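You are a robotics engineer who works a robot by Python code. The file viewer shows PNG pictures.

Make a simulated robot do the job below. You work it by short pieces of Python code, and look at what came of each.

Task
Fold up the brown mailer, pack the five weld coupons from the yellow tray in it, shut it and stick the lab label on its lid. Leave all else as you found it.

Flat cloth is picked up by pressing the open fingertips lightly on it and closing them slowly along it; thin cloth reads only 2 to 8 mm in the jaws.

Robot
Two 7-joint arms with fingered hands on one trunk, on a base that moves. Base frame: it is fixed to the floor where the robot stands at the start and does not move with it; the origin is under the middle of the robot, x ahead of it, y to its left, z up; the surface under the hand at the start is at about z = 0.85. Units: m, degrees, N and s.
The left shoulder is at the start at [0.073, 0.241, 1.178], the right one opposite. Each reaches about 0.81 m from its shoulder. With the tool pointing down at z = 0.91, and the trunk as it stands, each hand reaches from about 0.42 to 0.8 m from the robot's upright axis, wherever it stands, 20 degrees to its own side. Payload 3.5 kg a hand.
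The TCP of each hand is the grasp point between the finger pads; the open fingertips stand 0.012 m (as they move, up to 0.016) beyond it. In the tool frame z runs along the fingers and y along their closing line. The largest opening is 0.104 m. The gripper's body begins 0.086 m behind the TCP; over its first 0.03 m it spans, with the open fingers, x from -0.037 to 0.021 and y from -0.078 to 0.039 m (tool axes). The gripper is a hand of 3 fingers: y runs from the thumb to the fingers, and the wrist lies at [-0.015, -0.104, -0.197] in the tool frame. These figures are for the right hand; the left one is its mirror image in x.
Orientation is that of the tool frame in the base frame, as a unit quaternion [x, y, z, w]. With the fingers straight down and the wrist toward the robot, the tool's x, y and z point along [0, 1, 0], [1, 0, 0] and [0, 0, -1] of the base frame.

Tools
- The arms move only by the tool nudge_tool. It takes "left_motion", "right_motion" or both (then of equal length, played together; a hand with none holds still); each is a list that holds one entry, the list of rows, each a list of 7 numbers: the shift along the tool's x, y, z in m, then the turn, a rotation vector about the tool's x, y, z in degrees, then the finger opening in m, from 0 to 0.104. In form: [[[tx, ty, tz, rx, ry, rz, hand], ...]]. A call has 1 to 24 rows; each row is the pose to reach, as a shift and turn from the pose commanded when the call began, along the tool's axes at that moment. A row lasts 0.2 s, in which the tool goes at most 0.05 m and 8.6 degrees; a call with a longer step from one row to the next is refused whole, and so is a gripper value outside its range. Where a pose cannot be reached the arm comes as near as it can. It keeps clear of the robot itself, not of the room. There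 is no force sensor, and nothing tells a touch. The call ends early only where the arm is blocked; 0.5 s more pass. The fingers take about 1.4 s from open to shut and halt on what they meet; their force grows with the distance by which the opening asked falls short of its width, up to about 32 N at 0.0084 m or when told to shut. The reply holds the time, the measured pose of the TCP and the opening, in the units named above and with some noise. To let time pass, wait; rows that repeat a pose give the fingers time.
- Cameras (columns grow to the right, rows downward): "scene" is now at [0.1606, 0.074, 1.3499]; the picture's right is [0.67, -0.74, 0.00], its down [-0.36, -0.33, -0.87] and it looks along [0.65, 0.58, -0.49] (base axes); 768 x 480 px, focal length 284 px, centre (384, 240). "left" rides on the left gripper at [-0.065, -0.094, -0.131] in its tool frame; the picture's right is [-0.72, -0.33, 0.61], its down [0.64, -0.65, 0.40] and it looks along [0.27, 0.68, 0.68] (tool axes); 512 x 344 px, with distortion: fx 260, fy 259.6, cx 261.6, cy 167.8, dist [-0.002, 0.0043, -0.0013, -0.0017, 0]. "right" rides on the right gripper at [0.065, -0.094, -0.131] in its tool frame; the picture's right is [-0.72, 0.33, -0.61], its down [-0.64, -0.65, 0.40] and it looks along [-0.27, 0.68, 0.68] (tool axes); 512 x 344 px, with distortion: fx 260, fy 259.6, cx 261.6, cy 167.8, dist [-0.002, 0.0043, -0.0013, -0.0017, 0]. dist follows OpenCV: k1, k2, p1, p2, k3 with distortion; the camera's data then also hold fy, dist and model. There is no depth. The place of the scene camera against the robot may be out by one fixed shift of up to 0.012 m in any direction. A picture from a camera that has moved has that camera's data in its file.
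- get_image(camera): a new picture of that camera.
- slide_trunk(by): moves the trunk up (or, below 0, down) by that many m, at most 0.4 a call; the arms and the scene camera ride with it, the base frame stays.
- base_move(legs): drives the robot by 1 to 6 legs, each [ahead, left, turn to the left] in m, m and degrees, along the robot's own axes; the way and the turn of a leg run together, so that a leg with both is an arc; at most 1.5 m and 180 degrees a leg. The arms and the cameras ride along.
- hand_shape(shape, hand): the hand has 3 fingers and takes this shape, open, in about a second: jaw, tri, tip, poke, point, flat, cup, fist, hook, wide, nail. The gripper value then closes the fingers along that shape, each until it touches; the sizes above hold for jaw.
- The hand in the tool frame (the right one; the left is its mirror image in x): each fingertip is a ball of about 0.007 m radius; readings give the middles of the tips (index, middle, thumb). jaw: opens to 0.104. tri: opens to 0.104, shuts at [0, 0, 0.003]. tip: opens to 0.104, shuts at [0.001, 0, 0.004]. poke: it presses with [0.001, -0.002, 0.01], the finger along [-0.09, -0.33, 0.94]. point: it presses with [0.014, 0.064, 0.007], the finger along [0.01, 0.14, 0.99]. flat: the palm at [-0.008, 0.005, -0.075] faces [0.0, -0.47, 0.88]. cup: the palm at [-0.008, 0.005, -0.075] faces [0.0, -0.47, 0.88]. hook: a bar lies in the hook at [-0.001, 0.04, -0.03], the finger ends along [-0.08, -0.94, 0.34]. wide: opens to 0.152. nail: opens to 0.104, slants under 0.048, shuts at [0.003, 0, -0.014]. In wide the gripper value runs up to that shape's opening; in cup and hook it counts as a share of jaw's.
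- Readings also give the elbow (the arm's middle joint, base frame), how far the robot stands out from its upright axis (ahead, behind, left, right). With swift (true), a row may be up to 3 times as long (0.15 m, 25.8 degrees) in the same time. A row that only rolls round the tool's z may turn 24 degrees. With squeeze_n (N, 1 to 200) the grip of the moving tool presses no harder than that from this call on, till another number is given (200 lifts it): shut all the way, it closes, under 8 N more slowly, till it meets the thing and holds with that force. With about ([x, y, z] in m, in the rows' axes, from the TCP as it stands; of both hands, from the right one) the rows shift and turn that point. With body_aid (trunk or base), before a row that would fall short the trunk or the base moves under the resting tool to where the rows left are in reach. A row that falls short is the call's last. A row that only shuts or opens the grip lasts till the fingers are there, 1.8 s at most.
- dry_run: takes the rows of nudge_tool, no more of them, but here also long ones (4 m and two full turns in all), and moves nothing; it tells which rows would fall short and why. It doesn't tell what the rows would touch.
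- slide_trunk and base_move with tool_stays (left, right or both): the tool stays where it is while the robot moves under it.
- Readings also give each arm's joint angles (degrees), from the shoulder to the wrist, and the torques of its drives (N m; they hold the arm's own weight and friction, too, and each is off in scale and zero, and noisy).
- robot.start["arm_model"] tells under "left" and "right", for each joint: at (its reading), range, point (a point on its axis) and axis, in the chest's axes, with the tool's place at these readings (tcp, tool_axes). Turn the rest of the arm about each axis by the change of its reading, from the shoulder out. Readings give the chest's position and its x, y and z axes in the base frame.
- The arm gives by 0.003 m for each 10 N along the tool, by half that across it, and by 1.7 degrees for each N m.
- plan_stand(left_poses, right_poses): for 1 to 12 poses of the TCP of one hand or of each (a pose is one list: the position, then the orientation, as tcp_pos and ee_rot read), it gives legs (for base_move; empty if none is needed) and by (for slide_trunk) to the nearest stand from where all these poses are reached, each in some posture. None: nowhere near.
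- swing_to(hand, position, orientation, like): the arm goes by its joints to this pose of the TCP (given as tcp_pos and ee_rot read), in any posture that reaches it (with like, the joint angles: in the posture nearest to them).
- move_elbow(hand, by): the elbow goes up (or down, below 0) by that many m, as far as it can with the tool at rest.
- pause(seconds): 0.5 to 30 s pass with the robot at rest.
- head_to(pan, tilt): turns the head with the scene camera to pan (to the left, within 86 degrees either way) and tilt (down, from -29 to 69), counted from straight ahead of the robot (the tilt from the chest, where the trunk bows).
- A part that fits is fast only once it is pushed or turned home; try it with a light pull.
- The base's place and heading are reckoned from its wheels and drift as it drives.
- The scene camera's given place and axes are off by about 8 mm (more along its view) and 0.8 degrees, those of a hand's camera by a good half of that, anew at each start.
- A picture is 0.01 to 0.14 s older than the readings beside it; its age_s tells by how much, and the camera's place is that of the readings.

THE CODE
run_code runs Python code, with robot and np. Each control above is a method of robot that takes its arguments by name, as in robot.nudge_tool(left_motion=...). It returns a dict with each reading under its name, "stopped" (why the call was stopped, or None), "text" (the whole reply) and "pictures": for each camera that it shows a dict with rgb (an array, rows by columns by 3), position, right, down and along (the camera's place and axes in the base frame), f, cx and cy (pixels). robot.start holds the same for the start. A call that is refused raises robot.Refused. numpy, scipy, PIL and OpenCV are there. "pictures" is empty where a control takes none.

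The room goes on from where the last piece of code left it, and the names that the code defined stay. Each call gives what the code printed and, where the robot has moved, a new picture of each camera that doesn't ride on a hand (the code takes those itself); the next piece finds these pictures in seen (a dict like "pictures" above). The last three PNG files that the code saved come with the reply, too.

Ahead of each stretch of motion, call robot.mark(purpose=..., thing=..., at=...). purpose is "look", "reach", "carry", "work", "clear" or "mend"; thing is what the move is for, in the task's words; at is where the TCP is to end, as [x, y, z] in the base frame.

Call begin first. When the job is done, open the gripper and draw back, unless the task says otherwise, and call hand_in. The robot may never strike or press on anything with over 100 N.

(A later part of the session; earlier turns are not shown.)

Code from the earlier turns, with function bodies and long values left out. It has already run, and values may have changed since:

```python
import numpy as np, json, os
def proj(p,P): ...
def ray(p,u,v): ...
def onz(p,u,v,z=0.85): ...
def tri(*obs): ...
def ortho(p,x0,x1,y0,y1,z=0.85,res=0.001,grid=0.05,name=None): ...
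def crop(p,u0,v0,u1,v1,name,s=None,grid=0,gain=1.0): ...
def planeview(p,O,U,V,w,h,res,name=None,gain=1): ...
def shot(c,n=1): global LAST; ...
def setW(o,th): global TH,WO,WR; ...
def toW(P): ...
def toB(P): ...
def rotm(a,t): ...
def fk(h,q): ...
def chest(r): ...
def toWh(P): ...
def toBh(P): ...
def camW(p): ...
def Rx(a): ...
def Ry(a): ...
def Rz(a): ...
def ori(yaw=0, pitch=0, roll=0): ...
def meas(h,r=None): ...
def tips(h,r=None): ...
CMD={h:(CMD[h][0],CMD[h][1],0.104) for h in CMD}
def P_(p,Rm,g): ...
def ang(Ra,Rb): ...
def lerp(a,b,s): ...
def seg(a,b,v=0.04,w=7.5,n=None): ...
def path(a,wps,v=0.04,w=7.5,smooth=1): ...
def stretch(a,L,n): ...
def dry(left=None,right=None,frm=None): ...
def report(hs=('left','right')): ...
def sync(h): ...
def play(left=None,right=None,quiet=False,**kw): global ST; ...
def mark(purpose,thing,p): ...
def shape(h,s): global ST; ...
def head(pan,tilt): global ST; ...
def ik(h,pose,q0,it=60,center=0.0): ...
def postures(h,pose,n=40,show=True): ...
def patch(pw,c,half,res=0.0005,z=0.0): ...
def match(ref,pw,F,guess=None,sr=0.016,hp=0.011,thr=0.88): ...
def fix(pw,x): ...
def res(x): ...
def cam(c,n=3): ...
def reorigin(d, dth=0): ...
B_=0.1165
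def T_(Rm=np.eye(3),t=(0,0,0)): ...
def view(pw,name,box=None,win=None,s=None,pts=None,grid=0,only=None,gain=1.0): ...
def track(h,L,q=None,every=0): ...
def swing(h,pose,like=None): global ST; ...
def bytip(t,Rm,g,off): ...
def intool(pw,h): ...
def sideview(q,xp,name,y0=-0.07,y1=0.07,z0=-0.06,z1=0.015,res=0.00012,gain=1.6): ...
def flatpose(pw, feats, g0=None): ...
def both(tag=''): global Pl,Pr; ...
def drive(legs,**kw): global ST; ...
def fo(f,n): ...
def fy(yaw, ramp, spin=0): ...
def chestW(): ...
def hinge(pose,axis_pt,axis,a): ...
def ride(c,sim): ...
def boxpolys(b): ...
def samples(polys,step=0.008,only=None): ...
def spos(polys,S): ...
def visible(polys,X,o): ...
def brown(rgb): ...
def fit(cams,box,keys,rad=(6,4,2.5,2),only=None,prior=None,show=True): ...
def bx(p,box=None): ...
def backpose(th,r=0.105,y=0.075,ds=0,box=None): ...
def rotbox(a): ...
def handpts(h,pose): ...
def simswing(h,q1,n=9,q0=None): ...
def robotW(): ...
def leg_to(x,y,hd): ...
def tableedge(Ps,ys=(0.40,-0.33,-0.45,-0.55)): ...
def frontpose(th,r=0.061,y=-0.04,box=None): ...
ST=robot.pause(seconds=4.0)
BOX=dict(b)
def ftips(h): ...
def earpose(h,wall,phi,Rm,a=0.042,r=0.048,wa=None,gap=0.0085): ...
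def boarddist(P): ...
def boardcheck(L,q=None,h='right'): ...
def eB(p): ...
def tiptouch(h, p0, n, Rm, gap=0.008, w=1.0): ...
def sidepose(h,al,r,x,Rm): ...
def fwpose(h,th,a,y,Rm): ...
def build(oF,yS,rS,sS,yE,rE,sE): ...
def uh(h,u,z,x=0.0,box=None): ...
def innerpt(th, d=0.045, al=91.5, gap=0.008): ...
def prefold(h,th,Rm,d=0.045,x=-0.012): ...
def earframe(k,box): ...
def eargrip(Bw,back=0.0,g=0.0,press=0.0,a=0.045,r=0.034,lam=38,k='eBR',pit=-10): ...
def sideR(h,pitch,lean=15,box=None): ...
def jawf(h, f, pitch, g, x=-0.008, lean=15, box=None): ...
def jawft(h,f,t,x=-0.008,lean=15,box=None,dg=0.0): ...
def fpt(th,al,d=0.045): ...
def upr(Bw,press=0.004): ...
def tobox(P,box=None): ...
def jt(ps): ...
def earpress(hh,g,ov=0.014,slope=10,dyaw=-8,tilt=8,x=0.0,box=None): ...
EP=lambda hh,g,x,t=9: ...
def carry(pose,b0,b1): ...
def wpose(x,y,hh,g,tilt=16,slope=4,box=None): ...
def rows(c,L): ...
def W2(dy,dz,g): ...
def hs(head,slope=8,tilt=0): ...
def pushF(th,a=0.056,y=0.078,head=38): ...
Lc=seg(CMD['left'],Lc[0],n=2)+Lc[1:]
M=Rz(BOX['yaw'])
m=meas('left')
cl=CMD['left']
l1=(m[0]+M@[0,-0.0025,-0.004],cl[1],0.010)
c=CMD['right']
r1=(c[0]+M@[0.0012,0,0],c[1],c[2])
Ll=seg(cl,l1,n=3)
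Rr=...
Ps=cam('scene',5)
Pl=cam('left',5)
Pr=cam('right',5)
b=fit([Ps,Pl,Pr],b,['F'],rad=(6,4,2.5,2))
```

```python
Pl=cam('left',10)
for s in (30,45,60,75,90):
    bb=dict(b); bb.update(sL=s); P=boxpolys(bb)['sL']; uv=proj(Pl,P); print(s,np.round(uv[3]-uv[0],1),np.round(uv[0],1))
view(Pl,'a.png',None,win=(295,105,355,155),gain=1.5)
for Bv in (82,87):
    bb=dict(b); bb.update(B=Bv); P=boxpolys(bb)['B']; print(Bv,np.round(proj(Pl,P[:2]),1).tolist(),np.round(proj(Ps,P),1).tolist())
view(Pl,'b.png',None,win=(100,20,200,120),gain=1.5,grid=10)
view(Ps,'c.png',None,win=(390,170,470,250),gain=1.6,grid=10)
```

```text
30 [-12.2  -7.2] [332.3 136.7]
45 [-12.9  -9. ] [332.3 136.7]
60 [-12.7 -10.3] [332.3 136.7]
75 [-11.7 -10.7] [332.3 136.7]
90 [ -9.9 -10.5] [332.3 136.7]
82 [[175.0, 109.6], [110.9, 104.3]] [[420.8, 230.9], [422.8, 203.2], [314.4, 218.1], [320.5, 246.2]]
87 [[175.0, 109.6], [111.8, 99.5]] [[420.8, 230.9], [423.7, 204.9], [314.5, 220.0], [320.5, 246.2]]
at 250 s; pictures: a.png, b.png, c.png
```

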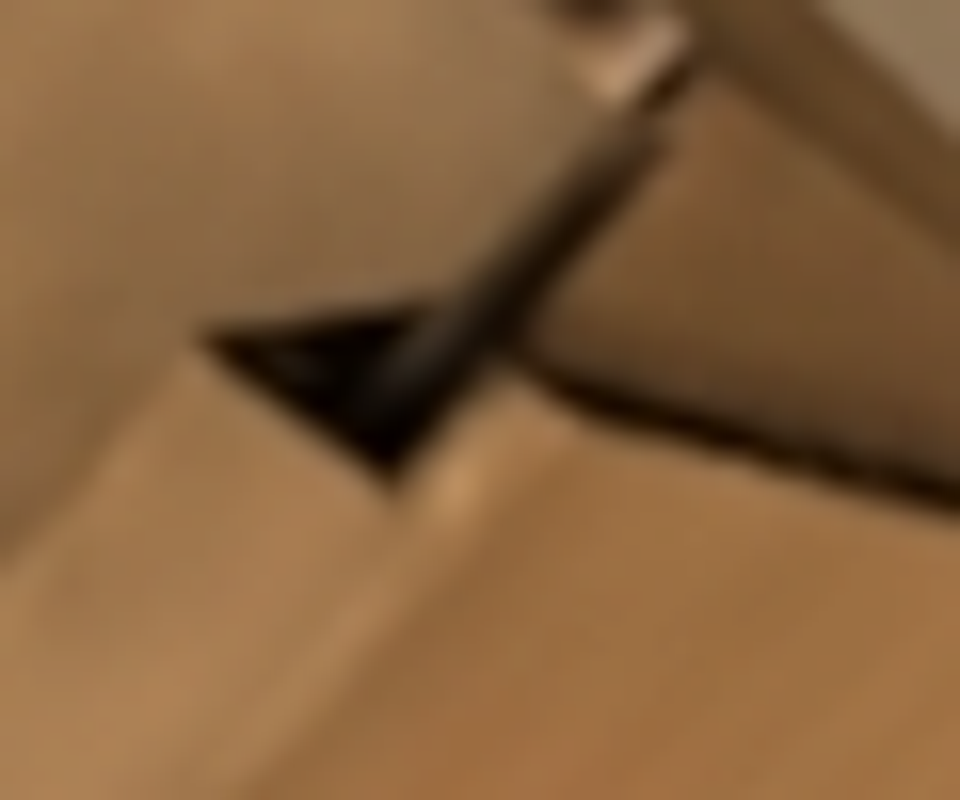

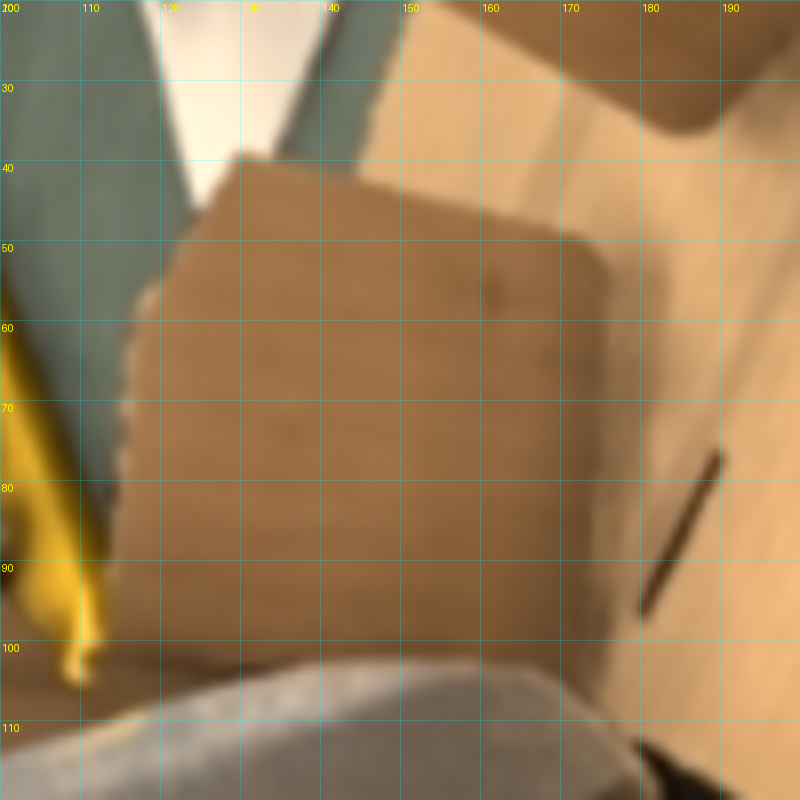

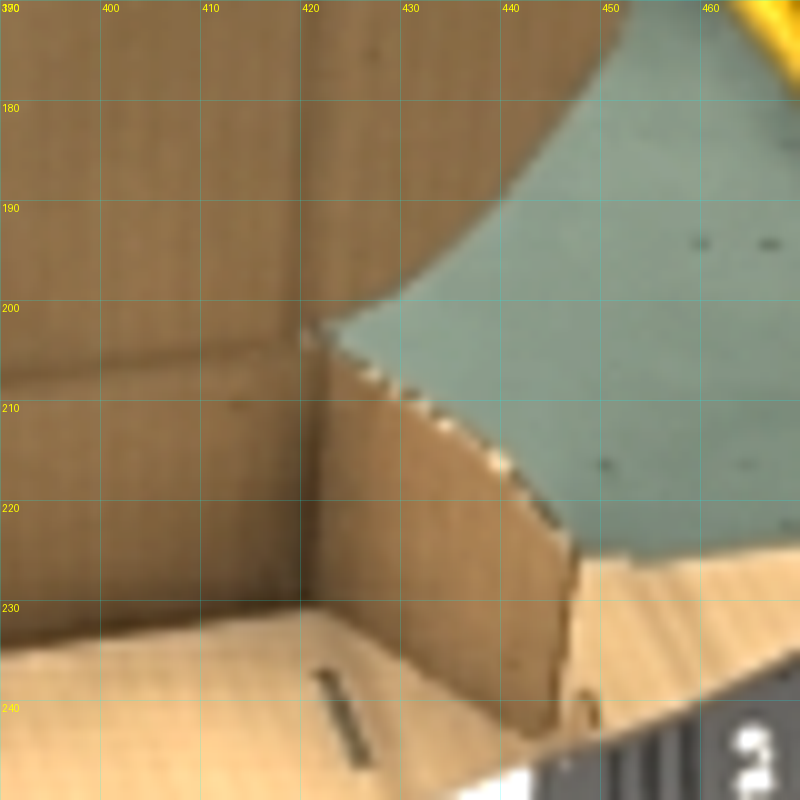

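```python
ST=robot.pause(seconds=3.0); report(['left'])
```

```text
left tcp [0.0102 0.0729 0.0417] err mm [ 0.5 -0.1  3.9] rot [-0.7 -0.6 -0.2] g 0.023 q [75.7, 35.0, -73.8, 103.5, 62.4, -71.7, -16.2]
   tips tool [[-0.0061, 0.0166, 0.0035], [0.0116, 0.0182, 0.0021], [0.0004, -0.0172, 0.0015]] 
   tips W [[0.009, 0.0575, 0.0325], [0.0258, 0.0582, 0.0384], [0.007, 0.0896, 0.0448]] tq [8.46, 0.34, 2.57, 0.92, 0.2, 0.14, 0.09] elb [-0.18  0.36  0.23]
at 253 s; pictures: scene
```

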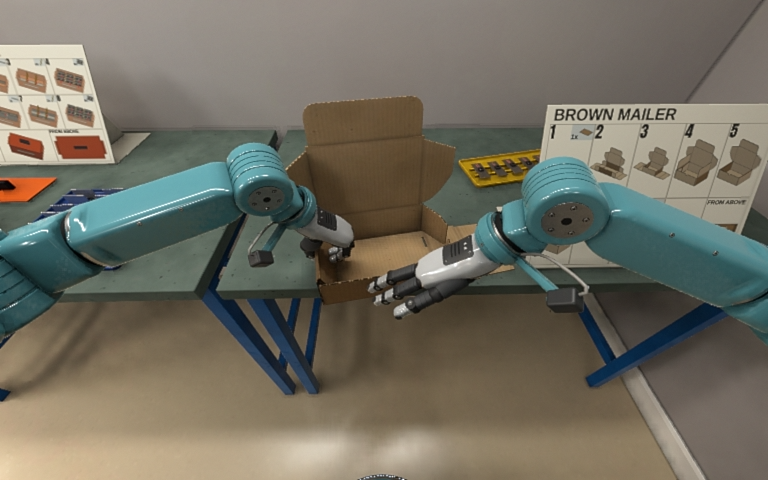

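```python
b.update(F=84,B=84,lid=-2.5,sL=55,iL=108); BOX.update(b)
NB=dict(BOX); NB.update(x=0.038,y=-0.03,yaw=0.0)
m=meas('left'); cl=CMD['left']; l0=(m[0]-[0,0,0.0005],cl[1],0.010)
l1=carry(l0,BOX,NB); l1=(l1[0]+[0.004,0,0],rotm([0,1.0,0],np.radians(9))@l1[1],l1[2])
Ll=seg(cl,l0,n=1)+[lerp(l0,l1,k) for k in(0.08,0.25,0.45,0.65,0.83,0.95,1)]
CT=np.array([0.001,0.0446,-0.0412])
def topress(h,hh,box=None,x=-0.055,u=0.005,yaw=82,ramp=13,spin=0):
    box=box or BOX; s=1 if h=='right' else -1; Rm=fy(box['yaw']+s*yaw,ramp,s*spin)
    return bytip(bx([x,s*(B_-u),hh],box),Rm,0.104,CT*[s,1,1])
hv=topress('right',0.105,NB)
Rr=path(CMD['right'],[(topress('right',0.12,NB)[0]+[-0.045,-0.07,0],lerp(CMD['right'],hv,0.6)[1],0.104),(hv[0]+[-0.012,-0.012,0],hv[1],0.104)],v=0.025)
for ps in Rr: print(np.round(tobox(ps[0]+ftips('right')@ps[1].T,NB),3).tolist())
track('left',Ll); track('right',Rr+[topress('right',0.065,NB)]); r=dry(Ll,stretch(CMD['right'],Rr,9))
if 'every row' in r['text']:
    mark("carry","brown mailer",Ll[-1][0])
    play(left=Ll,right=stretch(CMD['right'],Rr,9))
    Ps=cam('scene'); Pl=cam('left'); b=dict(NB); b=fit([Ps],b,['x','y','yaw','B','oL'],rad=(10,8,6,4,2.5,2))
    view(Ps,'a.png',b,win=(260,130,500,320),pts=list(tips('right')))
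    view(Pl,'b.png',b,pts=list(tips('right')))
    print(np.round(tobox(tips('left'),b)*[1,-1,1]+[0,B_,0],4))
```

```text
[[-0.146, 0.024, 0.097], [-0.122, 0.029, 0.091], [-0.181, -0.009, 0.121]]
[[-0.134, 0.043, 0.099], [-0.11, 0.049, 0.093], [-0.169, 0.01, 0.121]]
[[-0.123, 0.063, 0.101], [-0.099, 0.069, 0.096], [-0.158, 0.029, 0.122]]
[[-0.112, 0.083, 0.103], [-0.088, 0.089, 0.098], [-0.147, 0.047, 0.123]]
[[-0.101, 0.102, 0.105], [-0.077, 0.109, 0.1], [-0.136, 0.065, 0.122]]
[[-0.091, 0.12, 0.105], [-0.066, 0.127, 0.101], [-0.125, 0.082, 0.12]]
[[-0.08, 0.137, 0.104], [-0.056, 0.145, 0.1], [-0.115, 0.099, 0.117]]
[[-0.07, 0.154, 0.103], [-0.046, 0.162, 0.1], [-0.104, 0.115, 0.114]]
left end [ 79  27 -72  79  80 -75 -43] worst 0.0001 margin 39.9 elb [-0.16  0.32  0.24] wr [0.04 0.12 0.26]
right end [ 62  14 -65  83  79 -51 -34] worst 0.0 margin 24.0 elb [-0.2  -0.32  0.16] wr [-0.03 -0.1   0.18]
every row is in reach
left fingertips at the last pose, as now bent (base frame): [[0.18, 0.648, 0.883], [0.196, 0.654, 0.886], [0.173, 0.68, 0.894]]
right fingertips at the last pose, as now bent (base frame): [[0.086, 0.677, 0.948], [0.104, 0.695, 0.951], [0.068, 0.629, 0.964]]
left tcp [0.0502 0.0748 0.043 ] err mm [-0.  -1.   1.8] rot [-0.7 -0.4 -0.3] g 0.0224 q [78.8, 27.5, -71.1, 79.8, 80.3, -75.0, -43.3]
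   tips tool [[-0.0061, 0.0166, 0.0035], [0.0125, 0.0162, 0.0025], [-0.0037, -0.0158, 0.0015]] 
   tips W [[0.0448, 0.0598, 0.0345], [0.0631, 0.0595, 0.038], [0.0466, 0.0905, 0.0452]] tq [12.43, 1.48, 4.04, 1.35, -0.05, -0.29, -0.02] elb [-0.16  0.32  0.24]
right tcp [-0.0331  0.036   0.0543] err mm [-0.6 -1.4  0.7] rot [-0.2  0.3 -0.1] g 0.0 q [64.7, 17.6, -64.2, 90.7, 78.2, -54.7, -26.3]
   tips tool [[0.0106, 0.0927, -0.0213], [-0.011, 0.1064, -0.0199], [0.0413, 0.0564, -0.0475]] 
   tips W [[-0.0314, 0.1207, 0.0987], [-0.0081, 0.1311, 0.1008], [-0.0677, 0.0837, 0.1149]] tq [9.05, -1.44, 5.29, 3.5, 0.29, 0.98, 0.23] elb [-0.2  -0.34  0.17]
{'x': 0.0458, 'y': -0.0319, 'yaw': 2.9, 'B': 85.0, 'oL': 89.1} n [401] med 0.48
[[ 0.0036  0.0249  0.0345]
 [ 0.0219  0.0261  0.038 ]
 [ 0.007  -0.0057  0.0452]]
at 256 s; pictures: scene, a.png, b.png
```

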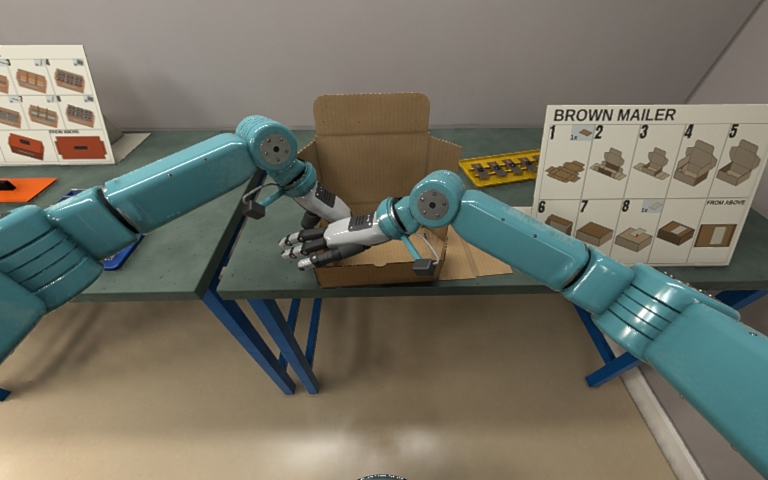

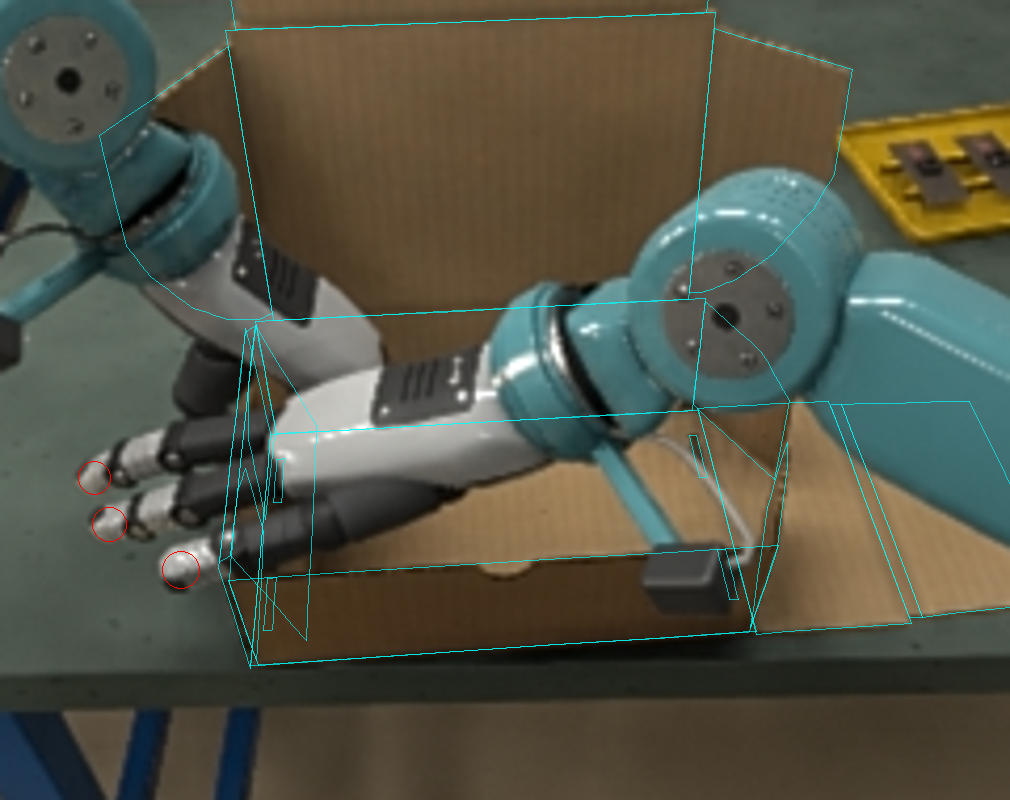

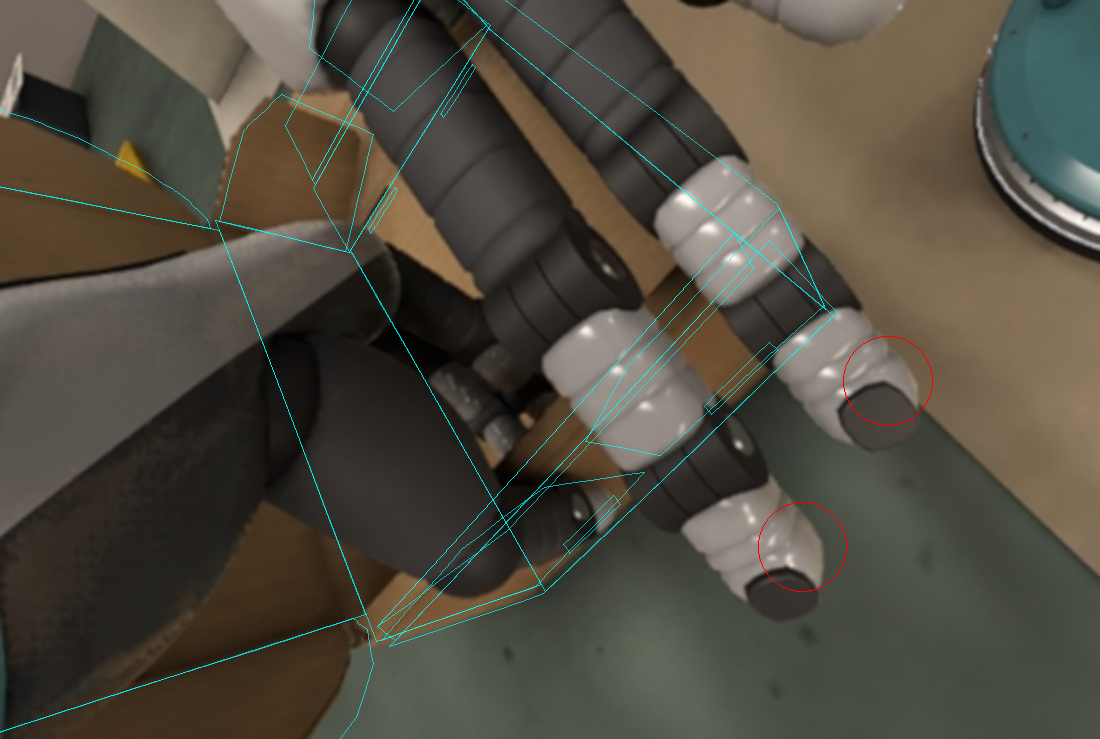

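```python
BOX.update(b)
Rr=[topress('right',h) for h in(0.101,0.092,0.083,0.076,0.072)]
mark("work","top of the left side wall of the brown mailer",Rr[-1][0])
play(right=Rr); report(['left'])
Ps=cam('scene'); Pl=cam('left'); b=fit([Ps],BOX,['x','y','yaw','B'],rad=(4,2.5,2))
view(Ps,'a.png',None,win=(270,170,420,300))
view(Pl,'b.png',None)
m=meas('right'); print(np.round(tobox(m[0]+m[1]@CT,b),4)); print(np.round(tobox(tips('right'),b),4))
```

```text
right tcp [-0.0161  0.0437  0.0205] err mm [ 0.5 -0.7 -0.1] rot [ 0.3  0.3 -0.1] g 0.0 q [62.9, 13.6, -63.9, 80.1, 83.3, -53.9, -39.2]
   tips tool [[0.0106, 0.0927, -0.0213], [-0.011, 0.1064, -0.0199], [0.0413, 0.0564, -0.0475]] 
   tips W [[-0.0189, 0.128, 0.0657], [0.0039, 0.1396, 0.0679], [-0.0532, 0.089, 0.0815]] tq [10.1, -1.74, 5.57, 3.82, 0.48, 0.68, 0.05] elb [-0.2  -0.32  0.16]
left tcp [0.0503 0.0745 0.043 ] err mm [ 0.1 -1.3  1.8] rot [-0.7 -0.3 -0.1] g 0.0218 q [78.8, 27.6, -71.1, 79.9, 80.2, -74.8, -43.0]
   tips tool [[-0.0062, 0.0151, 0.0034], [0.0114, 0.0161, 0.0016], [-0.0019, -0.0153, 0.0017]] 
   tips W [[0.0448, 0.061, 0.035], [0.0621, 0.0592, 0.0387], [0.0485, 0.0898, 0.0451]] tq [12.08, 1.17, 3.41, 1.2, -0.12, -0.14, -0.07] elb [-0.16  0.32  0.24]
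{'x': 0.0459, 'y': -0.032, 'yaw': 2.9, 'B': 85.1} n [360] med 0.31
[-0.0543  0.1106  0.0721]
[[-0.0566  0.1631  0.0657]
 [-0.0333  0.1735  0.0679]
 [-0.0928  0.1259  0.0815]]
at 257 s; pictures: scene, a.png, b.png
```

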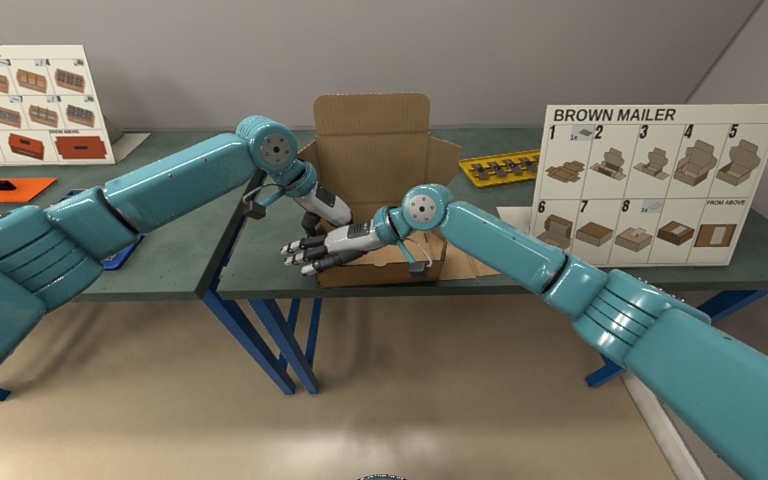

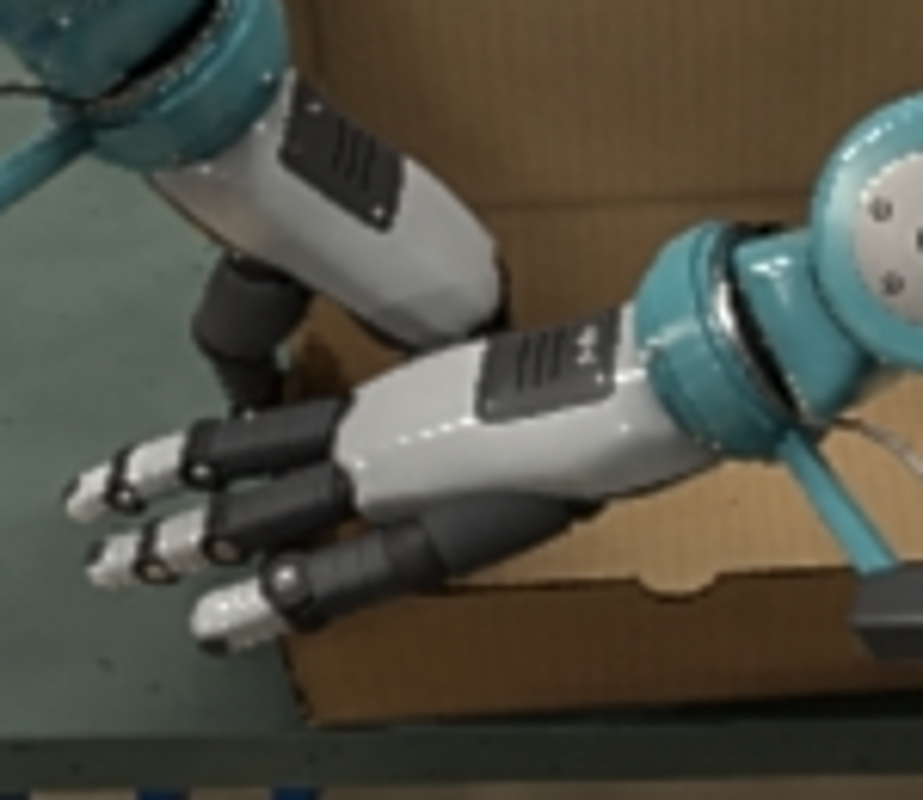

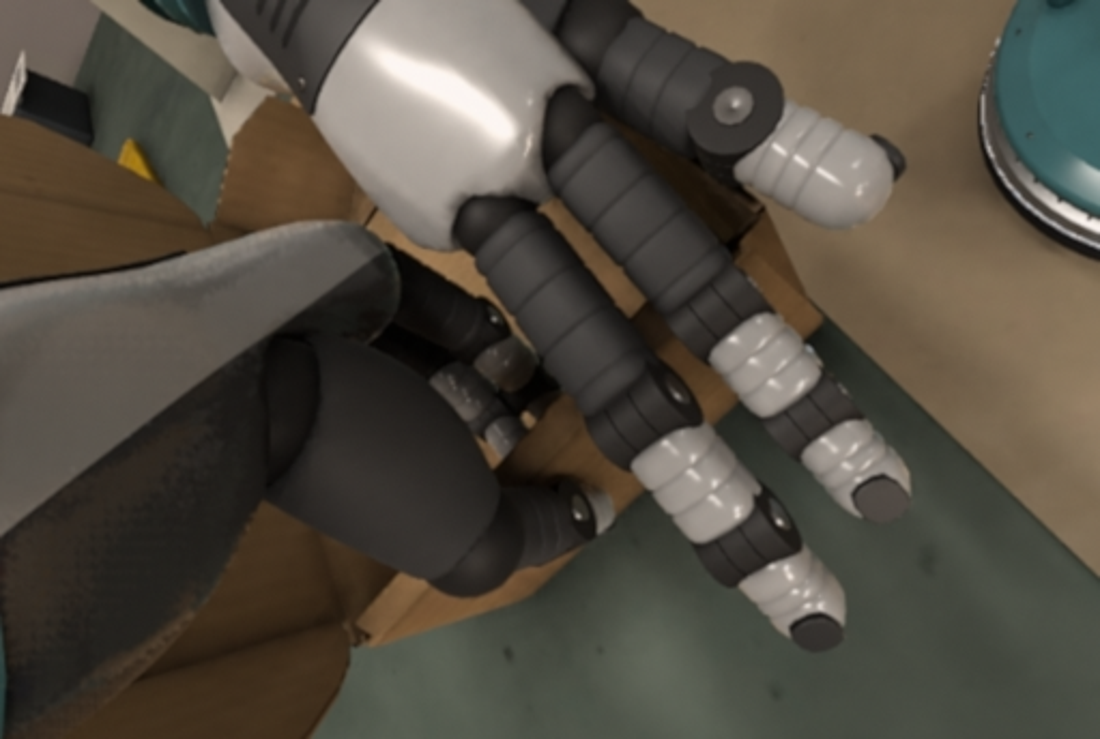

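```python
TP=lambda h: topress('right',h,x=-0.052,u=0.007,ramp=16,spin=11)
Rr=[lerp(CMD['right'],TP(0.072),0.6),TP(0.070),TP(0.066),TP(0.063)]
play(right=Rr); report(['left'])
Pl=cam('left'); view(Pl,'b.png',None)
m=meas('right'); print(np.round(tobox(m[0]+m[1]@CT,b),4)); print(np.round(tobox(tips('right'),b),4))
```

```text
right tcp [-0.0245  0.042   0.0183] err mm [0.2 0.8 4.1] rot [ 0.6 -0.2  0.1] g 0.0 q [64.1, 11.5, -63.3, 74.8, 87.3, -59.3, -34.1]
   tips tool [[0.0121, 0.0962, -0.024], [-0.011, 0.1064, -0.0199], [0.0413, 0.0564, -0.0475]] 
   tips W [[-0.0161, 0.1304, 0.0639], [0.0076, 0.1381, 0.058], [-0.048, 0.0906, 0.0833]] tq [7.63, -0.03, 2.17, 2.66, -0.14, -0.14, -0.03] elb [-0.19 -0.31  0.17]
left tcp [0.0503 0.0747 0.043 ] err mm [ 0.  -1.1  1.8] rot [-0.9 -0.3  0. ] g 0.0217 q [78.7, 27.6, -71.1, 79.9, 80.1, -74.8, -42.9]
   tips tool [[-0.0062, 0.0151, 0.0034], [0.0122, 0.0154, 0.0028], [-0.0019, -0.0153, 0.0017]] 
   tips W [[0.0448, 0.0611, 0.035], [0.063, 0.0603, 0.0379], [0.0484, 0.0899, 0.0451]] tq [11.77, 0.81, 3.86, 1.36, 0.02, -0.23, -0.1] elb [-0.16  0.32  0.24]
[-0.0521  0.11    0.0675]
[[-0.0536  0.1654  0.0639]
 [-0.0296  0.1718  0.058 ]
 [-0.0876  0.1272  0.0833]]
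at 258 s; pictures: scene, b.png
```

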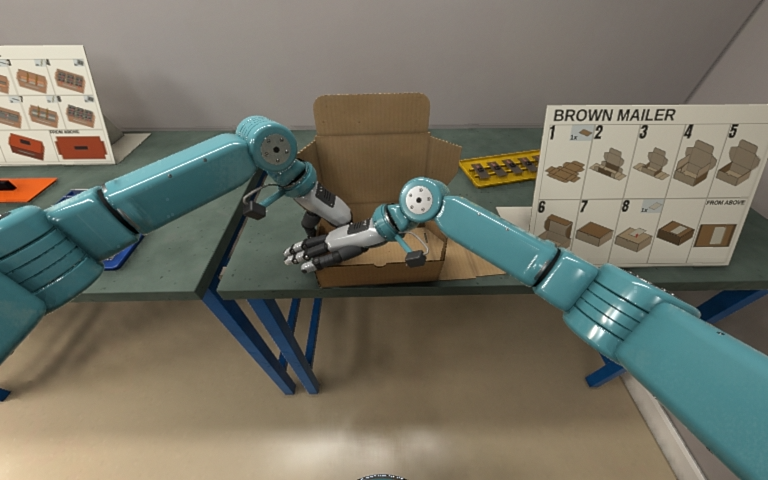

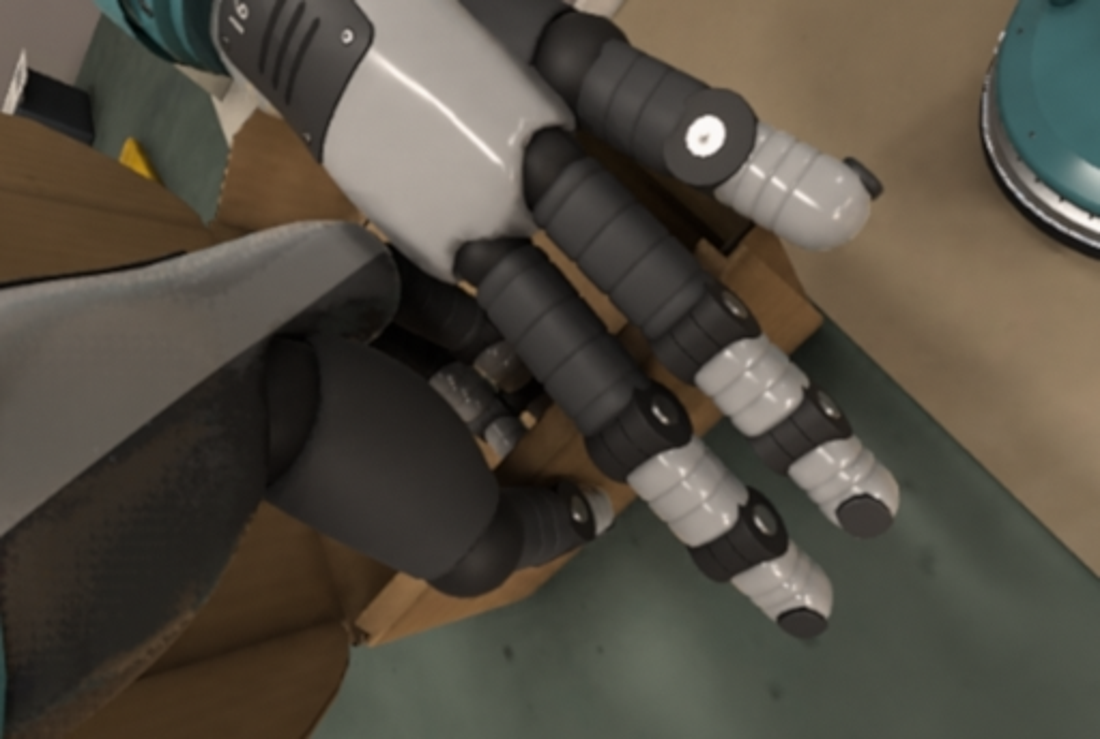

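```python
m=meas('left'); cl=CMD['left']; yl=m[1][:,1]
Ll=[cl,cl,(m[0]+[0,0,0.0],cl[1],0.020),(m[0]+0.002*yl+[0,0,0.001],cl[1],0.027),(m[0]+0.0055*yl+[0,0,0.003],cl[1],0.034),(m[0]+0.0085*yl+[0,0,0.005],cl[1],0.040)]
Rr=[TP(h) for h in(0.059,0.055,0.054,0.053,0.052,0.051,0.050)]
play(left=Ll,right=Rr)
Pl=cam('left'); Ps=cam('scene'); view(Pl,'b.png',None); b=fit([Ps],BOX,['x','y','yaw','B','F'],rad=(4,2.5,2)); view(Ps,'a.png',b,win=(270,140,500,310))
m=meas('right'); print(np.round(tobox(m[0]+m[1]@CT,b),4)); print(np.round(tobox(tips('left'),b)*[1,-1,1]+[0,B_,0],4))
```

```text
left tcp [0.0506 0.0668 0.0446] err mm [ 0.1  0.3 -1.2] rot [-0.1  0.1 -0.2] g 0.0399 q [79.5, 25.9, -71.4, 78.7, 79.9, -75.8, -42.4]
   tips tool [[-0.0068, 0.0258, 0.0032], [0.0109, 0.0255, 0.0038], [0.0002, -0.026, 0.0019]] 
   tips W [[0.0445, 0.043, 0.0337], [0.0621, 0.043, 0.0353], [0.0507, 0.0923, 0.0499]] tq [14.52, 0.77, 5.57, 1.43, 0.13, 0.33, 0.0] elb [-0.15  0.31  0.24]
right tcp [-0.0222  0.0437  0.0139] err mm [ 2.5  2.6 12.7] rot [ 1.9 -1.6  0.2] g 0.0962 q [62.9, 11.3, -62.8, 74.4, 87.4, -57.8, -36.5]
   tips tool [[0.0112, 0.0958, -0.0244], [-0.0108, 0.1054, -0.0189], [0.0399, 0.0563, -0.0473]] 
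   tips W [[-0.0141, 0.1305, 0.0619], [0.0083, 0.1383, 0.0553], [-0.0459, 0.0905, 0.079]] tq [4.28, 2.94, -3.17, -2.29, -1.56, -2.47, 0.15] elb [-0.19 -0.31  0.16]
{'x': 0.0457, 'y': -0.0319, 'yaw': 3.0, 'B': 85.1, 'F': 84.2} n [361] med 0.31
[-0.0506  0.1106  0.0641]
[[ 0.0027  0.0416  0.0337]
 [ 0.0203  0.0425  0.0353]
 [ 0.0115 -0.0073  0.0499]]
at 261 s; pictures: scene, b.png, a.png
```

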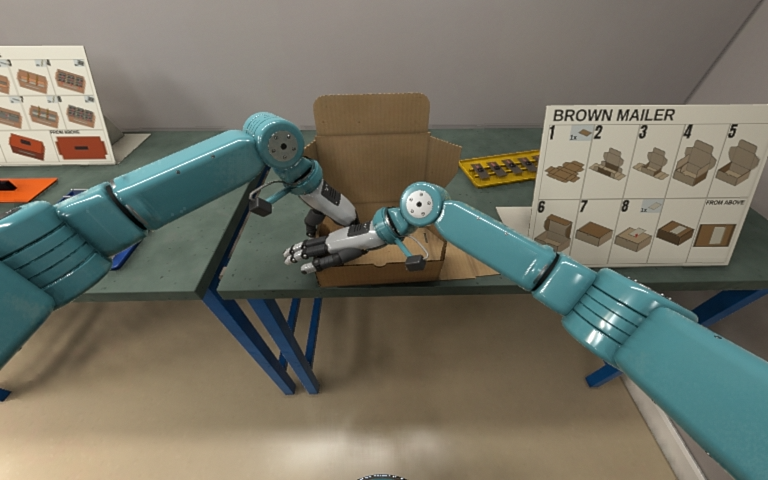

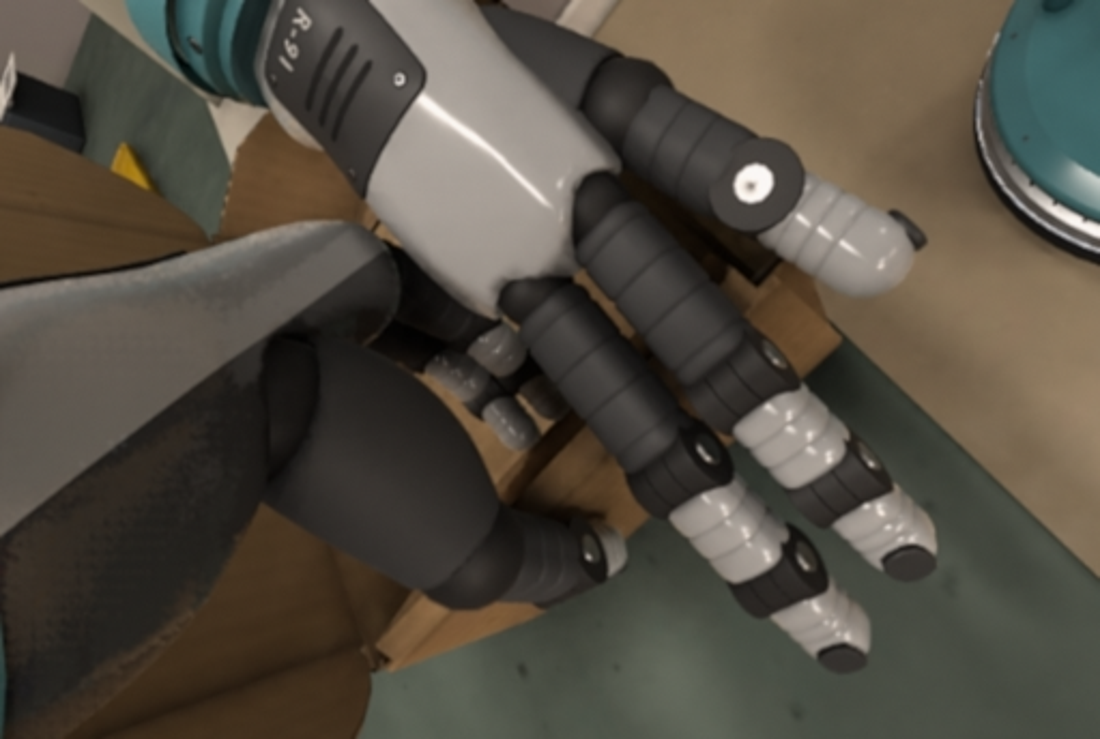

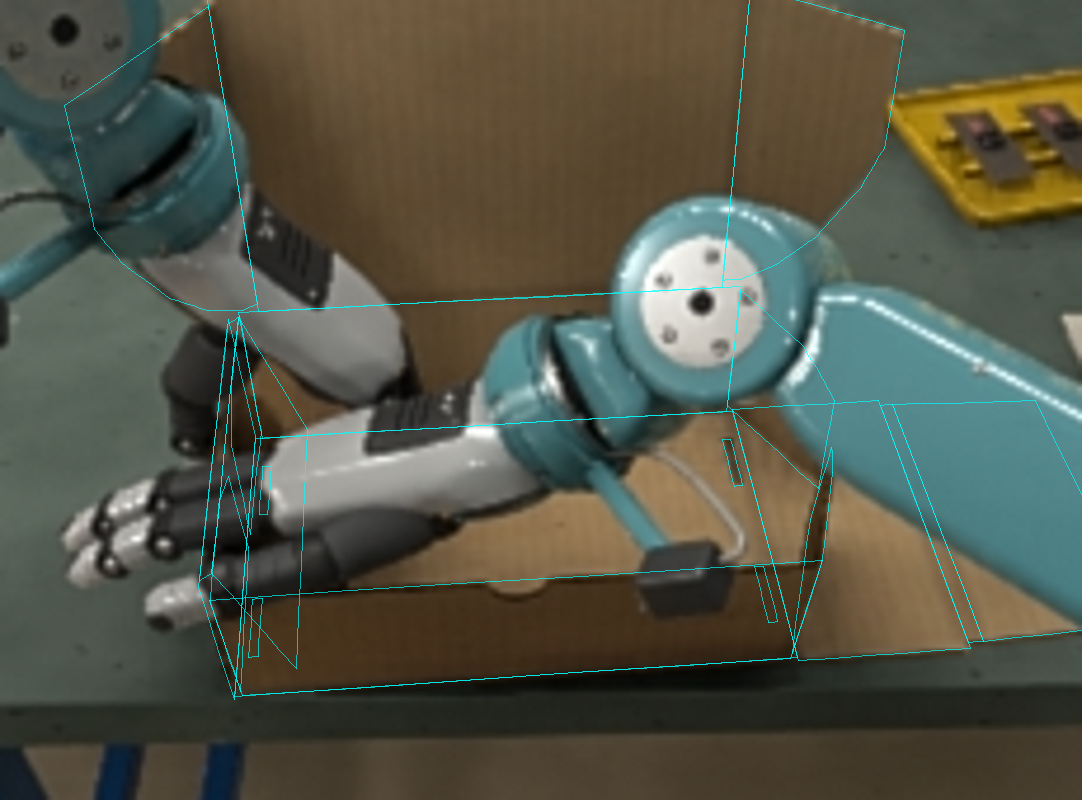

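```python
play(right=[TP(0.047),TP(0.044),TP(0.0425)]); report(['left'])
Pl=cam('left'); Ps=cam('scene'); view(Pl,'b.png',None,win=(160,80,420,330),gain=1.4); b=fit([Ps],BOX,['x','y','yaw','B','F'],rad=(4,2.5,2)); view(Ps,'a.png',b,win=(270,140,500,310))
m=meas('right'); print(np.round(tobox(m[0]+m[1]@CT,b),4))
```

```text
right tcp [-0.0213  0.0456  0.012 ] err mm [ 3.4  4.5 18.3] rot [ 2.5 -2.1  0.2] g 0.0962 q [62.7, 11.1, -62.6, 74.0, 87.5, -57.2, -37.4]
   tips tool [[0.0119, 0.0958, -0.025], [-0.0096, 0.1069, -0.02], [0.0416, 0.0575, -0.0467]] 
   tips W [[-0.0143, 0.1319, 0.0616], [0.008, 0.141, 0.0563], [-0.0472, 0.0933, 0.0774]] tq [0.36, 6.04, -7.47, -6.7, -2.76, -4.42, 0.16] elb [-0.2  -0.31  0.16]
left tcp [0.0502 0.0666 0.0448] err mm [-0.3  0.2 -1. ] rot [ 0.  -0.2 -0.3] g 0.0399 q [79.5, 25.8, -71.4, 78.7, 79.9, -75.8, -42.4]
   tips tool [[-0.0058, 0.0271, 0.0042], [0.0115, 0.0263, 0.0036], [-0.0005, -0.0284, 0.0029]] 
   tips W [[0.0452, 0.0419, 0.0326], [0.0623, 0.042, 0.0356], [0.0498, 0.0947, 0.0498]] tq [14.45, 1.25, 5.4, 1.46, 0.03, 0.13, 0.03] elb [-0.15  0.31  0.24]
{'x': 0.0456, 'y': -0.0316, 'yaw': 3.0, 'B': 85.5, 'F': 83.9} n [369] med 0.4
[-0.0501  0.1116  0.0627]
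at 262 s; pictures: scene, b.png, a.png
```

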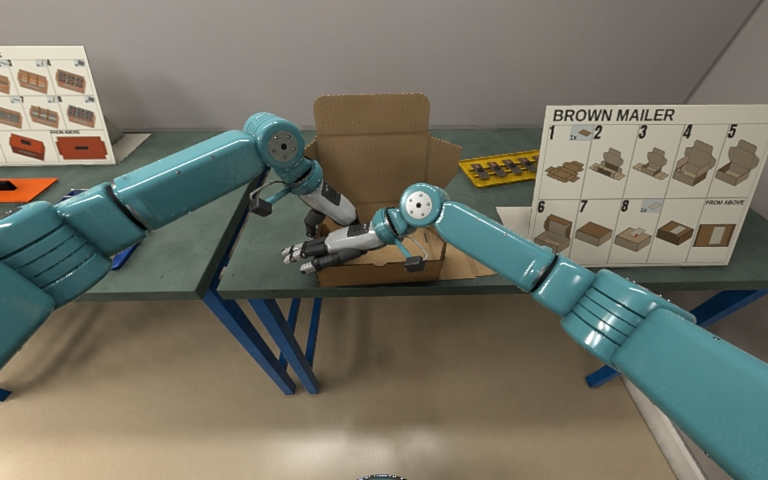

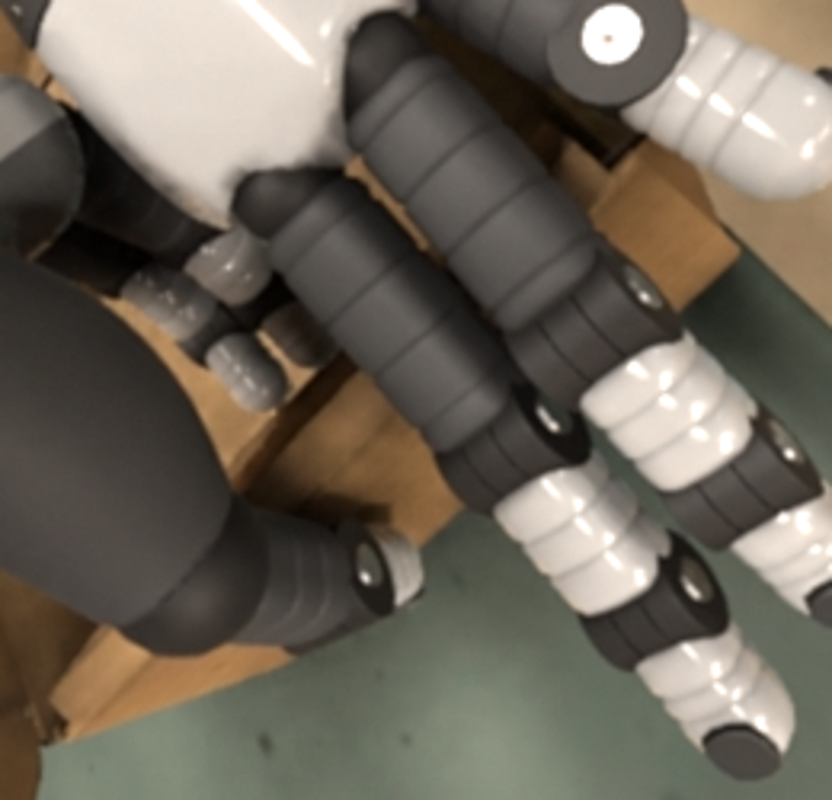

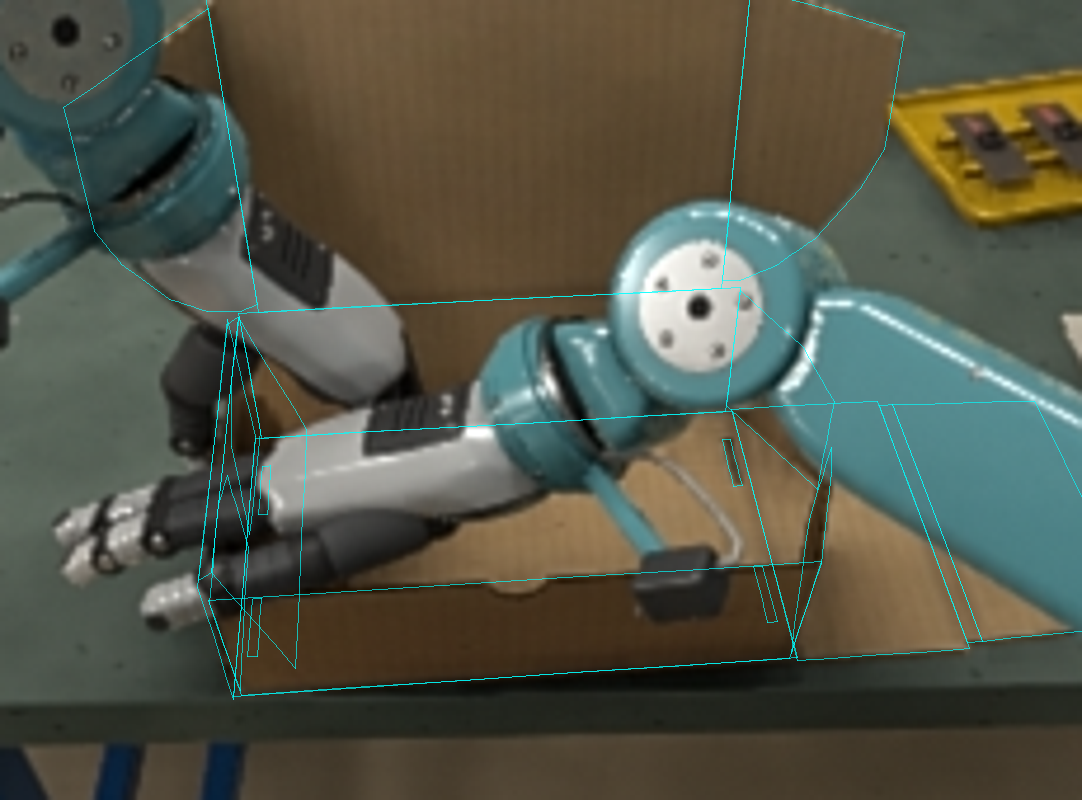

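```python
BOX.update({k:b[k] for k in('x','y','yaw')})
Lc=[jawft('left',fpt(th,89.5,d),(-0.0075,ht),x=0.011,lean=7,dg=-0.002) for th,d,ht in zip([152,160,168,175],[0.05,0.049,0.048,0.047],[0.048,0.043,0.039,0.036])]
for ps in Lc: print([np.round(tobox(t)*[1,-1,1]+[0,B_,0],3).tolist() for t in jt(ps)],round(ps[2],4))
Lc+=[(Lc[-1][0]+Rz(BOX['yaw'])@[0,0.002,0],Lc[-1][1],0.006)]*2
t=TP(0.0435); Rr=[(t[0]+Rz(BOX['yaw'])@[0,-0.001*k,0],t[1],t[2]) for k in(1,2,3,4)]
mark("work","left inner wall of the brown mailer",Lc[-1][0])
play(left=Lc,right=Rr)
Pl=cam('left'); Ps=cam('scene'); view(Pl,'b.png',None,win=(160,80,420,330),gain=1.4); b=fit([Ps],BOX,['x','y','yaw','B','F'],rad=(4,2.5,2)); view(Ps,'a.png',b,win=(270,140,500,310))
m=meas('right'); print(np.round(tobox(m[0]+m[1]@CT,b),4)); print(np.round(tobox(tips('left'),b)*[1,-1,1]+[0,B_,0],4))
```

```text
[[0.011, 0.036, 0.036], [0.01, -0.007, 0.048]] 0.0317
[[0.011, 0.029, 0.033], [0.01, -0.007, 0.043]] 0.0254
[[0.011, 0.023, 0.03], [0.01, -0.007, 0.039]] 0.0188
[[0.011, 0.017, 0.029], [0.01, -0.007, 0.036]] 0.0129
left tcp [0.05   0.0798 0.0371] err mm [ 0.  -1.3  1.9] rot [-0.3 -0.2 -0.1] g 0.0284 q [78.0, 28.1, -71.2, 80.7, 78.0, -74.2, -38.5]
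   tips tool [[-0.006, 0.0207, 0.0033], [0.0112, 0.0214, 0.003], [-0.0007, -0.016, 0.002]] 
   tips W [[0.0461, 0.0605, 0.0276], [0.0632, 0.0606, 0.0299], [0.0482, 0.0956, 0.0394]] tq [12.93, 3.43, 4.42, 0.49, -0.4, -0.6, -0.05] elb [-0.16  0.32  0.24]
right tcp [-0.0235  0.0436  0.0109] err mm [ 1.3  6.3 16.2] rot [ 1.7 -1.   0.1] g 0.0001 q [62.8, 11.3, -62.8, 73.9, 87.6, -58.1, -36.7]
   tips tool [[0.0118, 0.0969, -0.0256], [-0.0111, 0.1074, -0.0206], [0.0412, 0.0565, -0.0474]] 
   tips W [[-0.0152, 0.1314, 0.06], [0.0083, 0.1397, 0.0537], [-0.0479, 0.091, 0.0765]] tq [2.58, 6.67, -5.77, -6.15, -2.84, -4.0, -0.23] elb [-0.19 -0.31  0.16]
{'x': 0.0462, 'y': -0.0322, 'yaw': 2.7, 'B': 86.0, 'F': 84.1} n [381] med 0.4
[-0.0524  0.1107  0.0609]
[[ 0.0043  0.0239  0.0276]
 [ 0.0214  0.0246  0.0299]
 [ 0.0081 -0.0111  0.0394]]
at 265 s; pictures: scene, b.png, a.png
```

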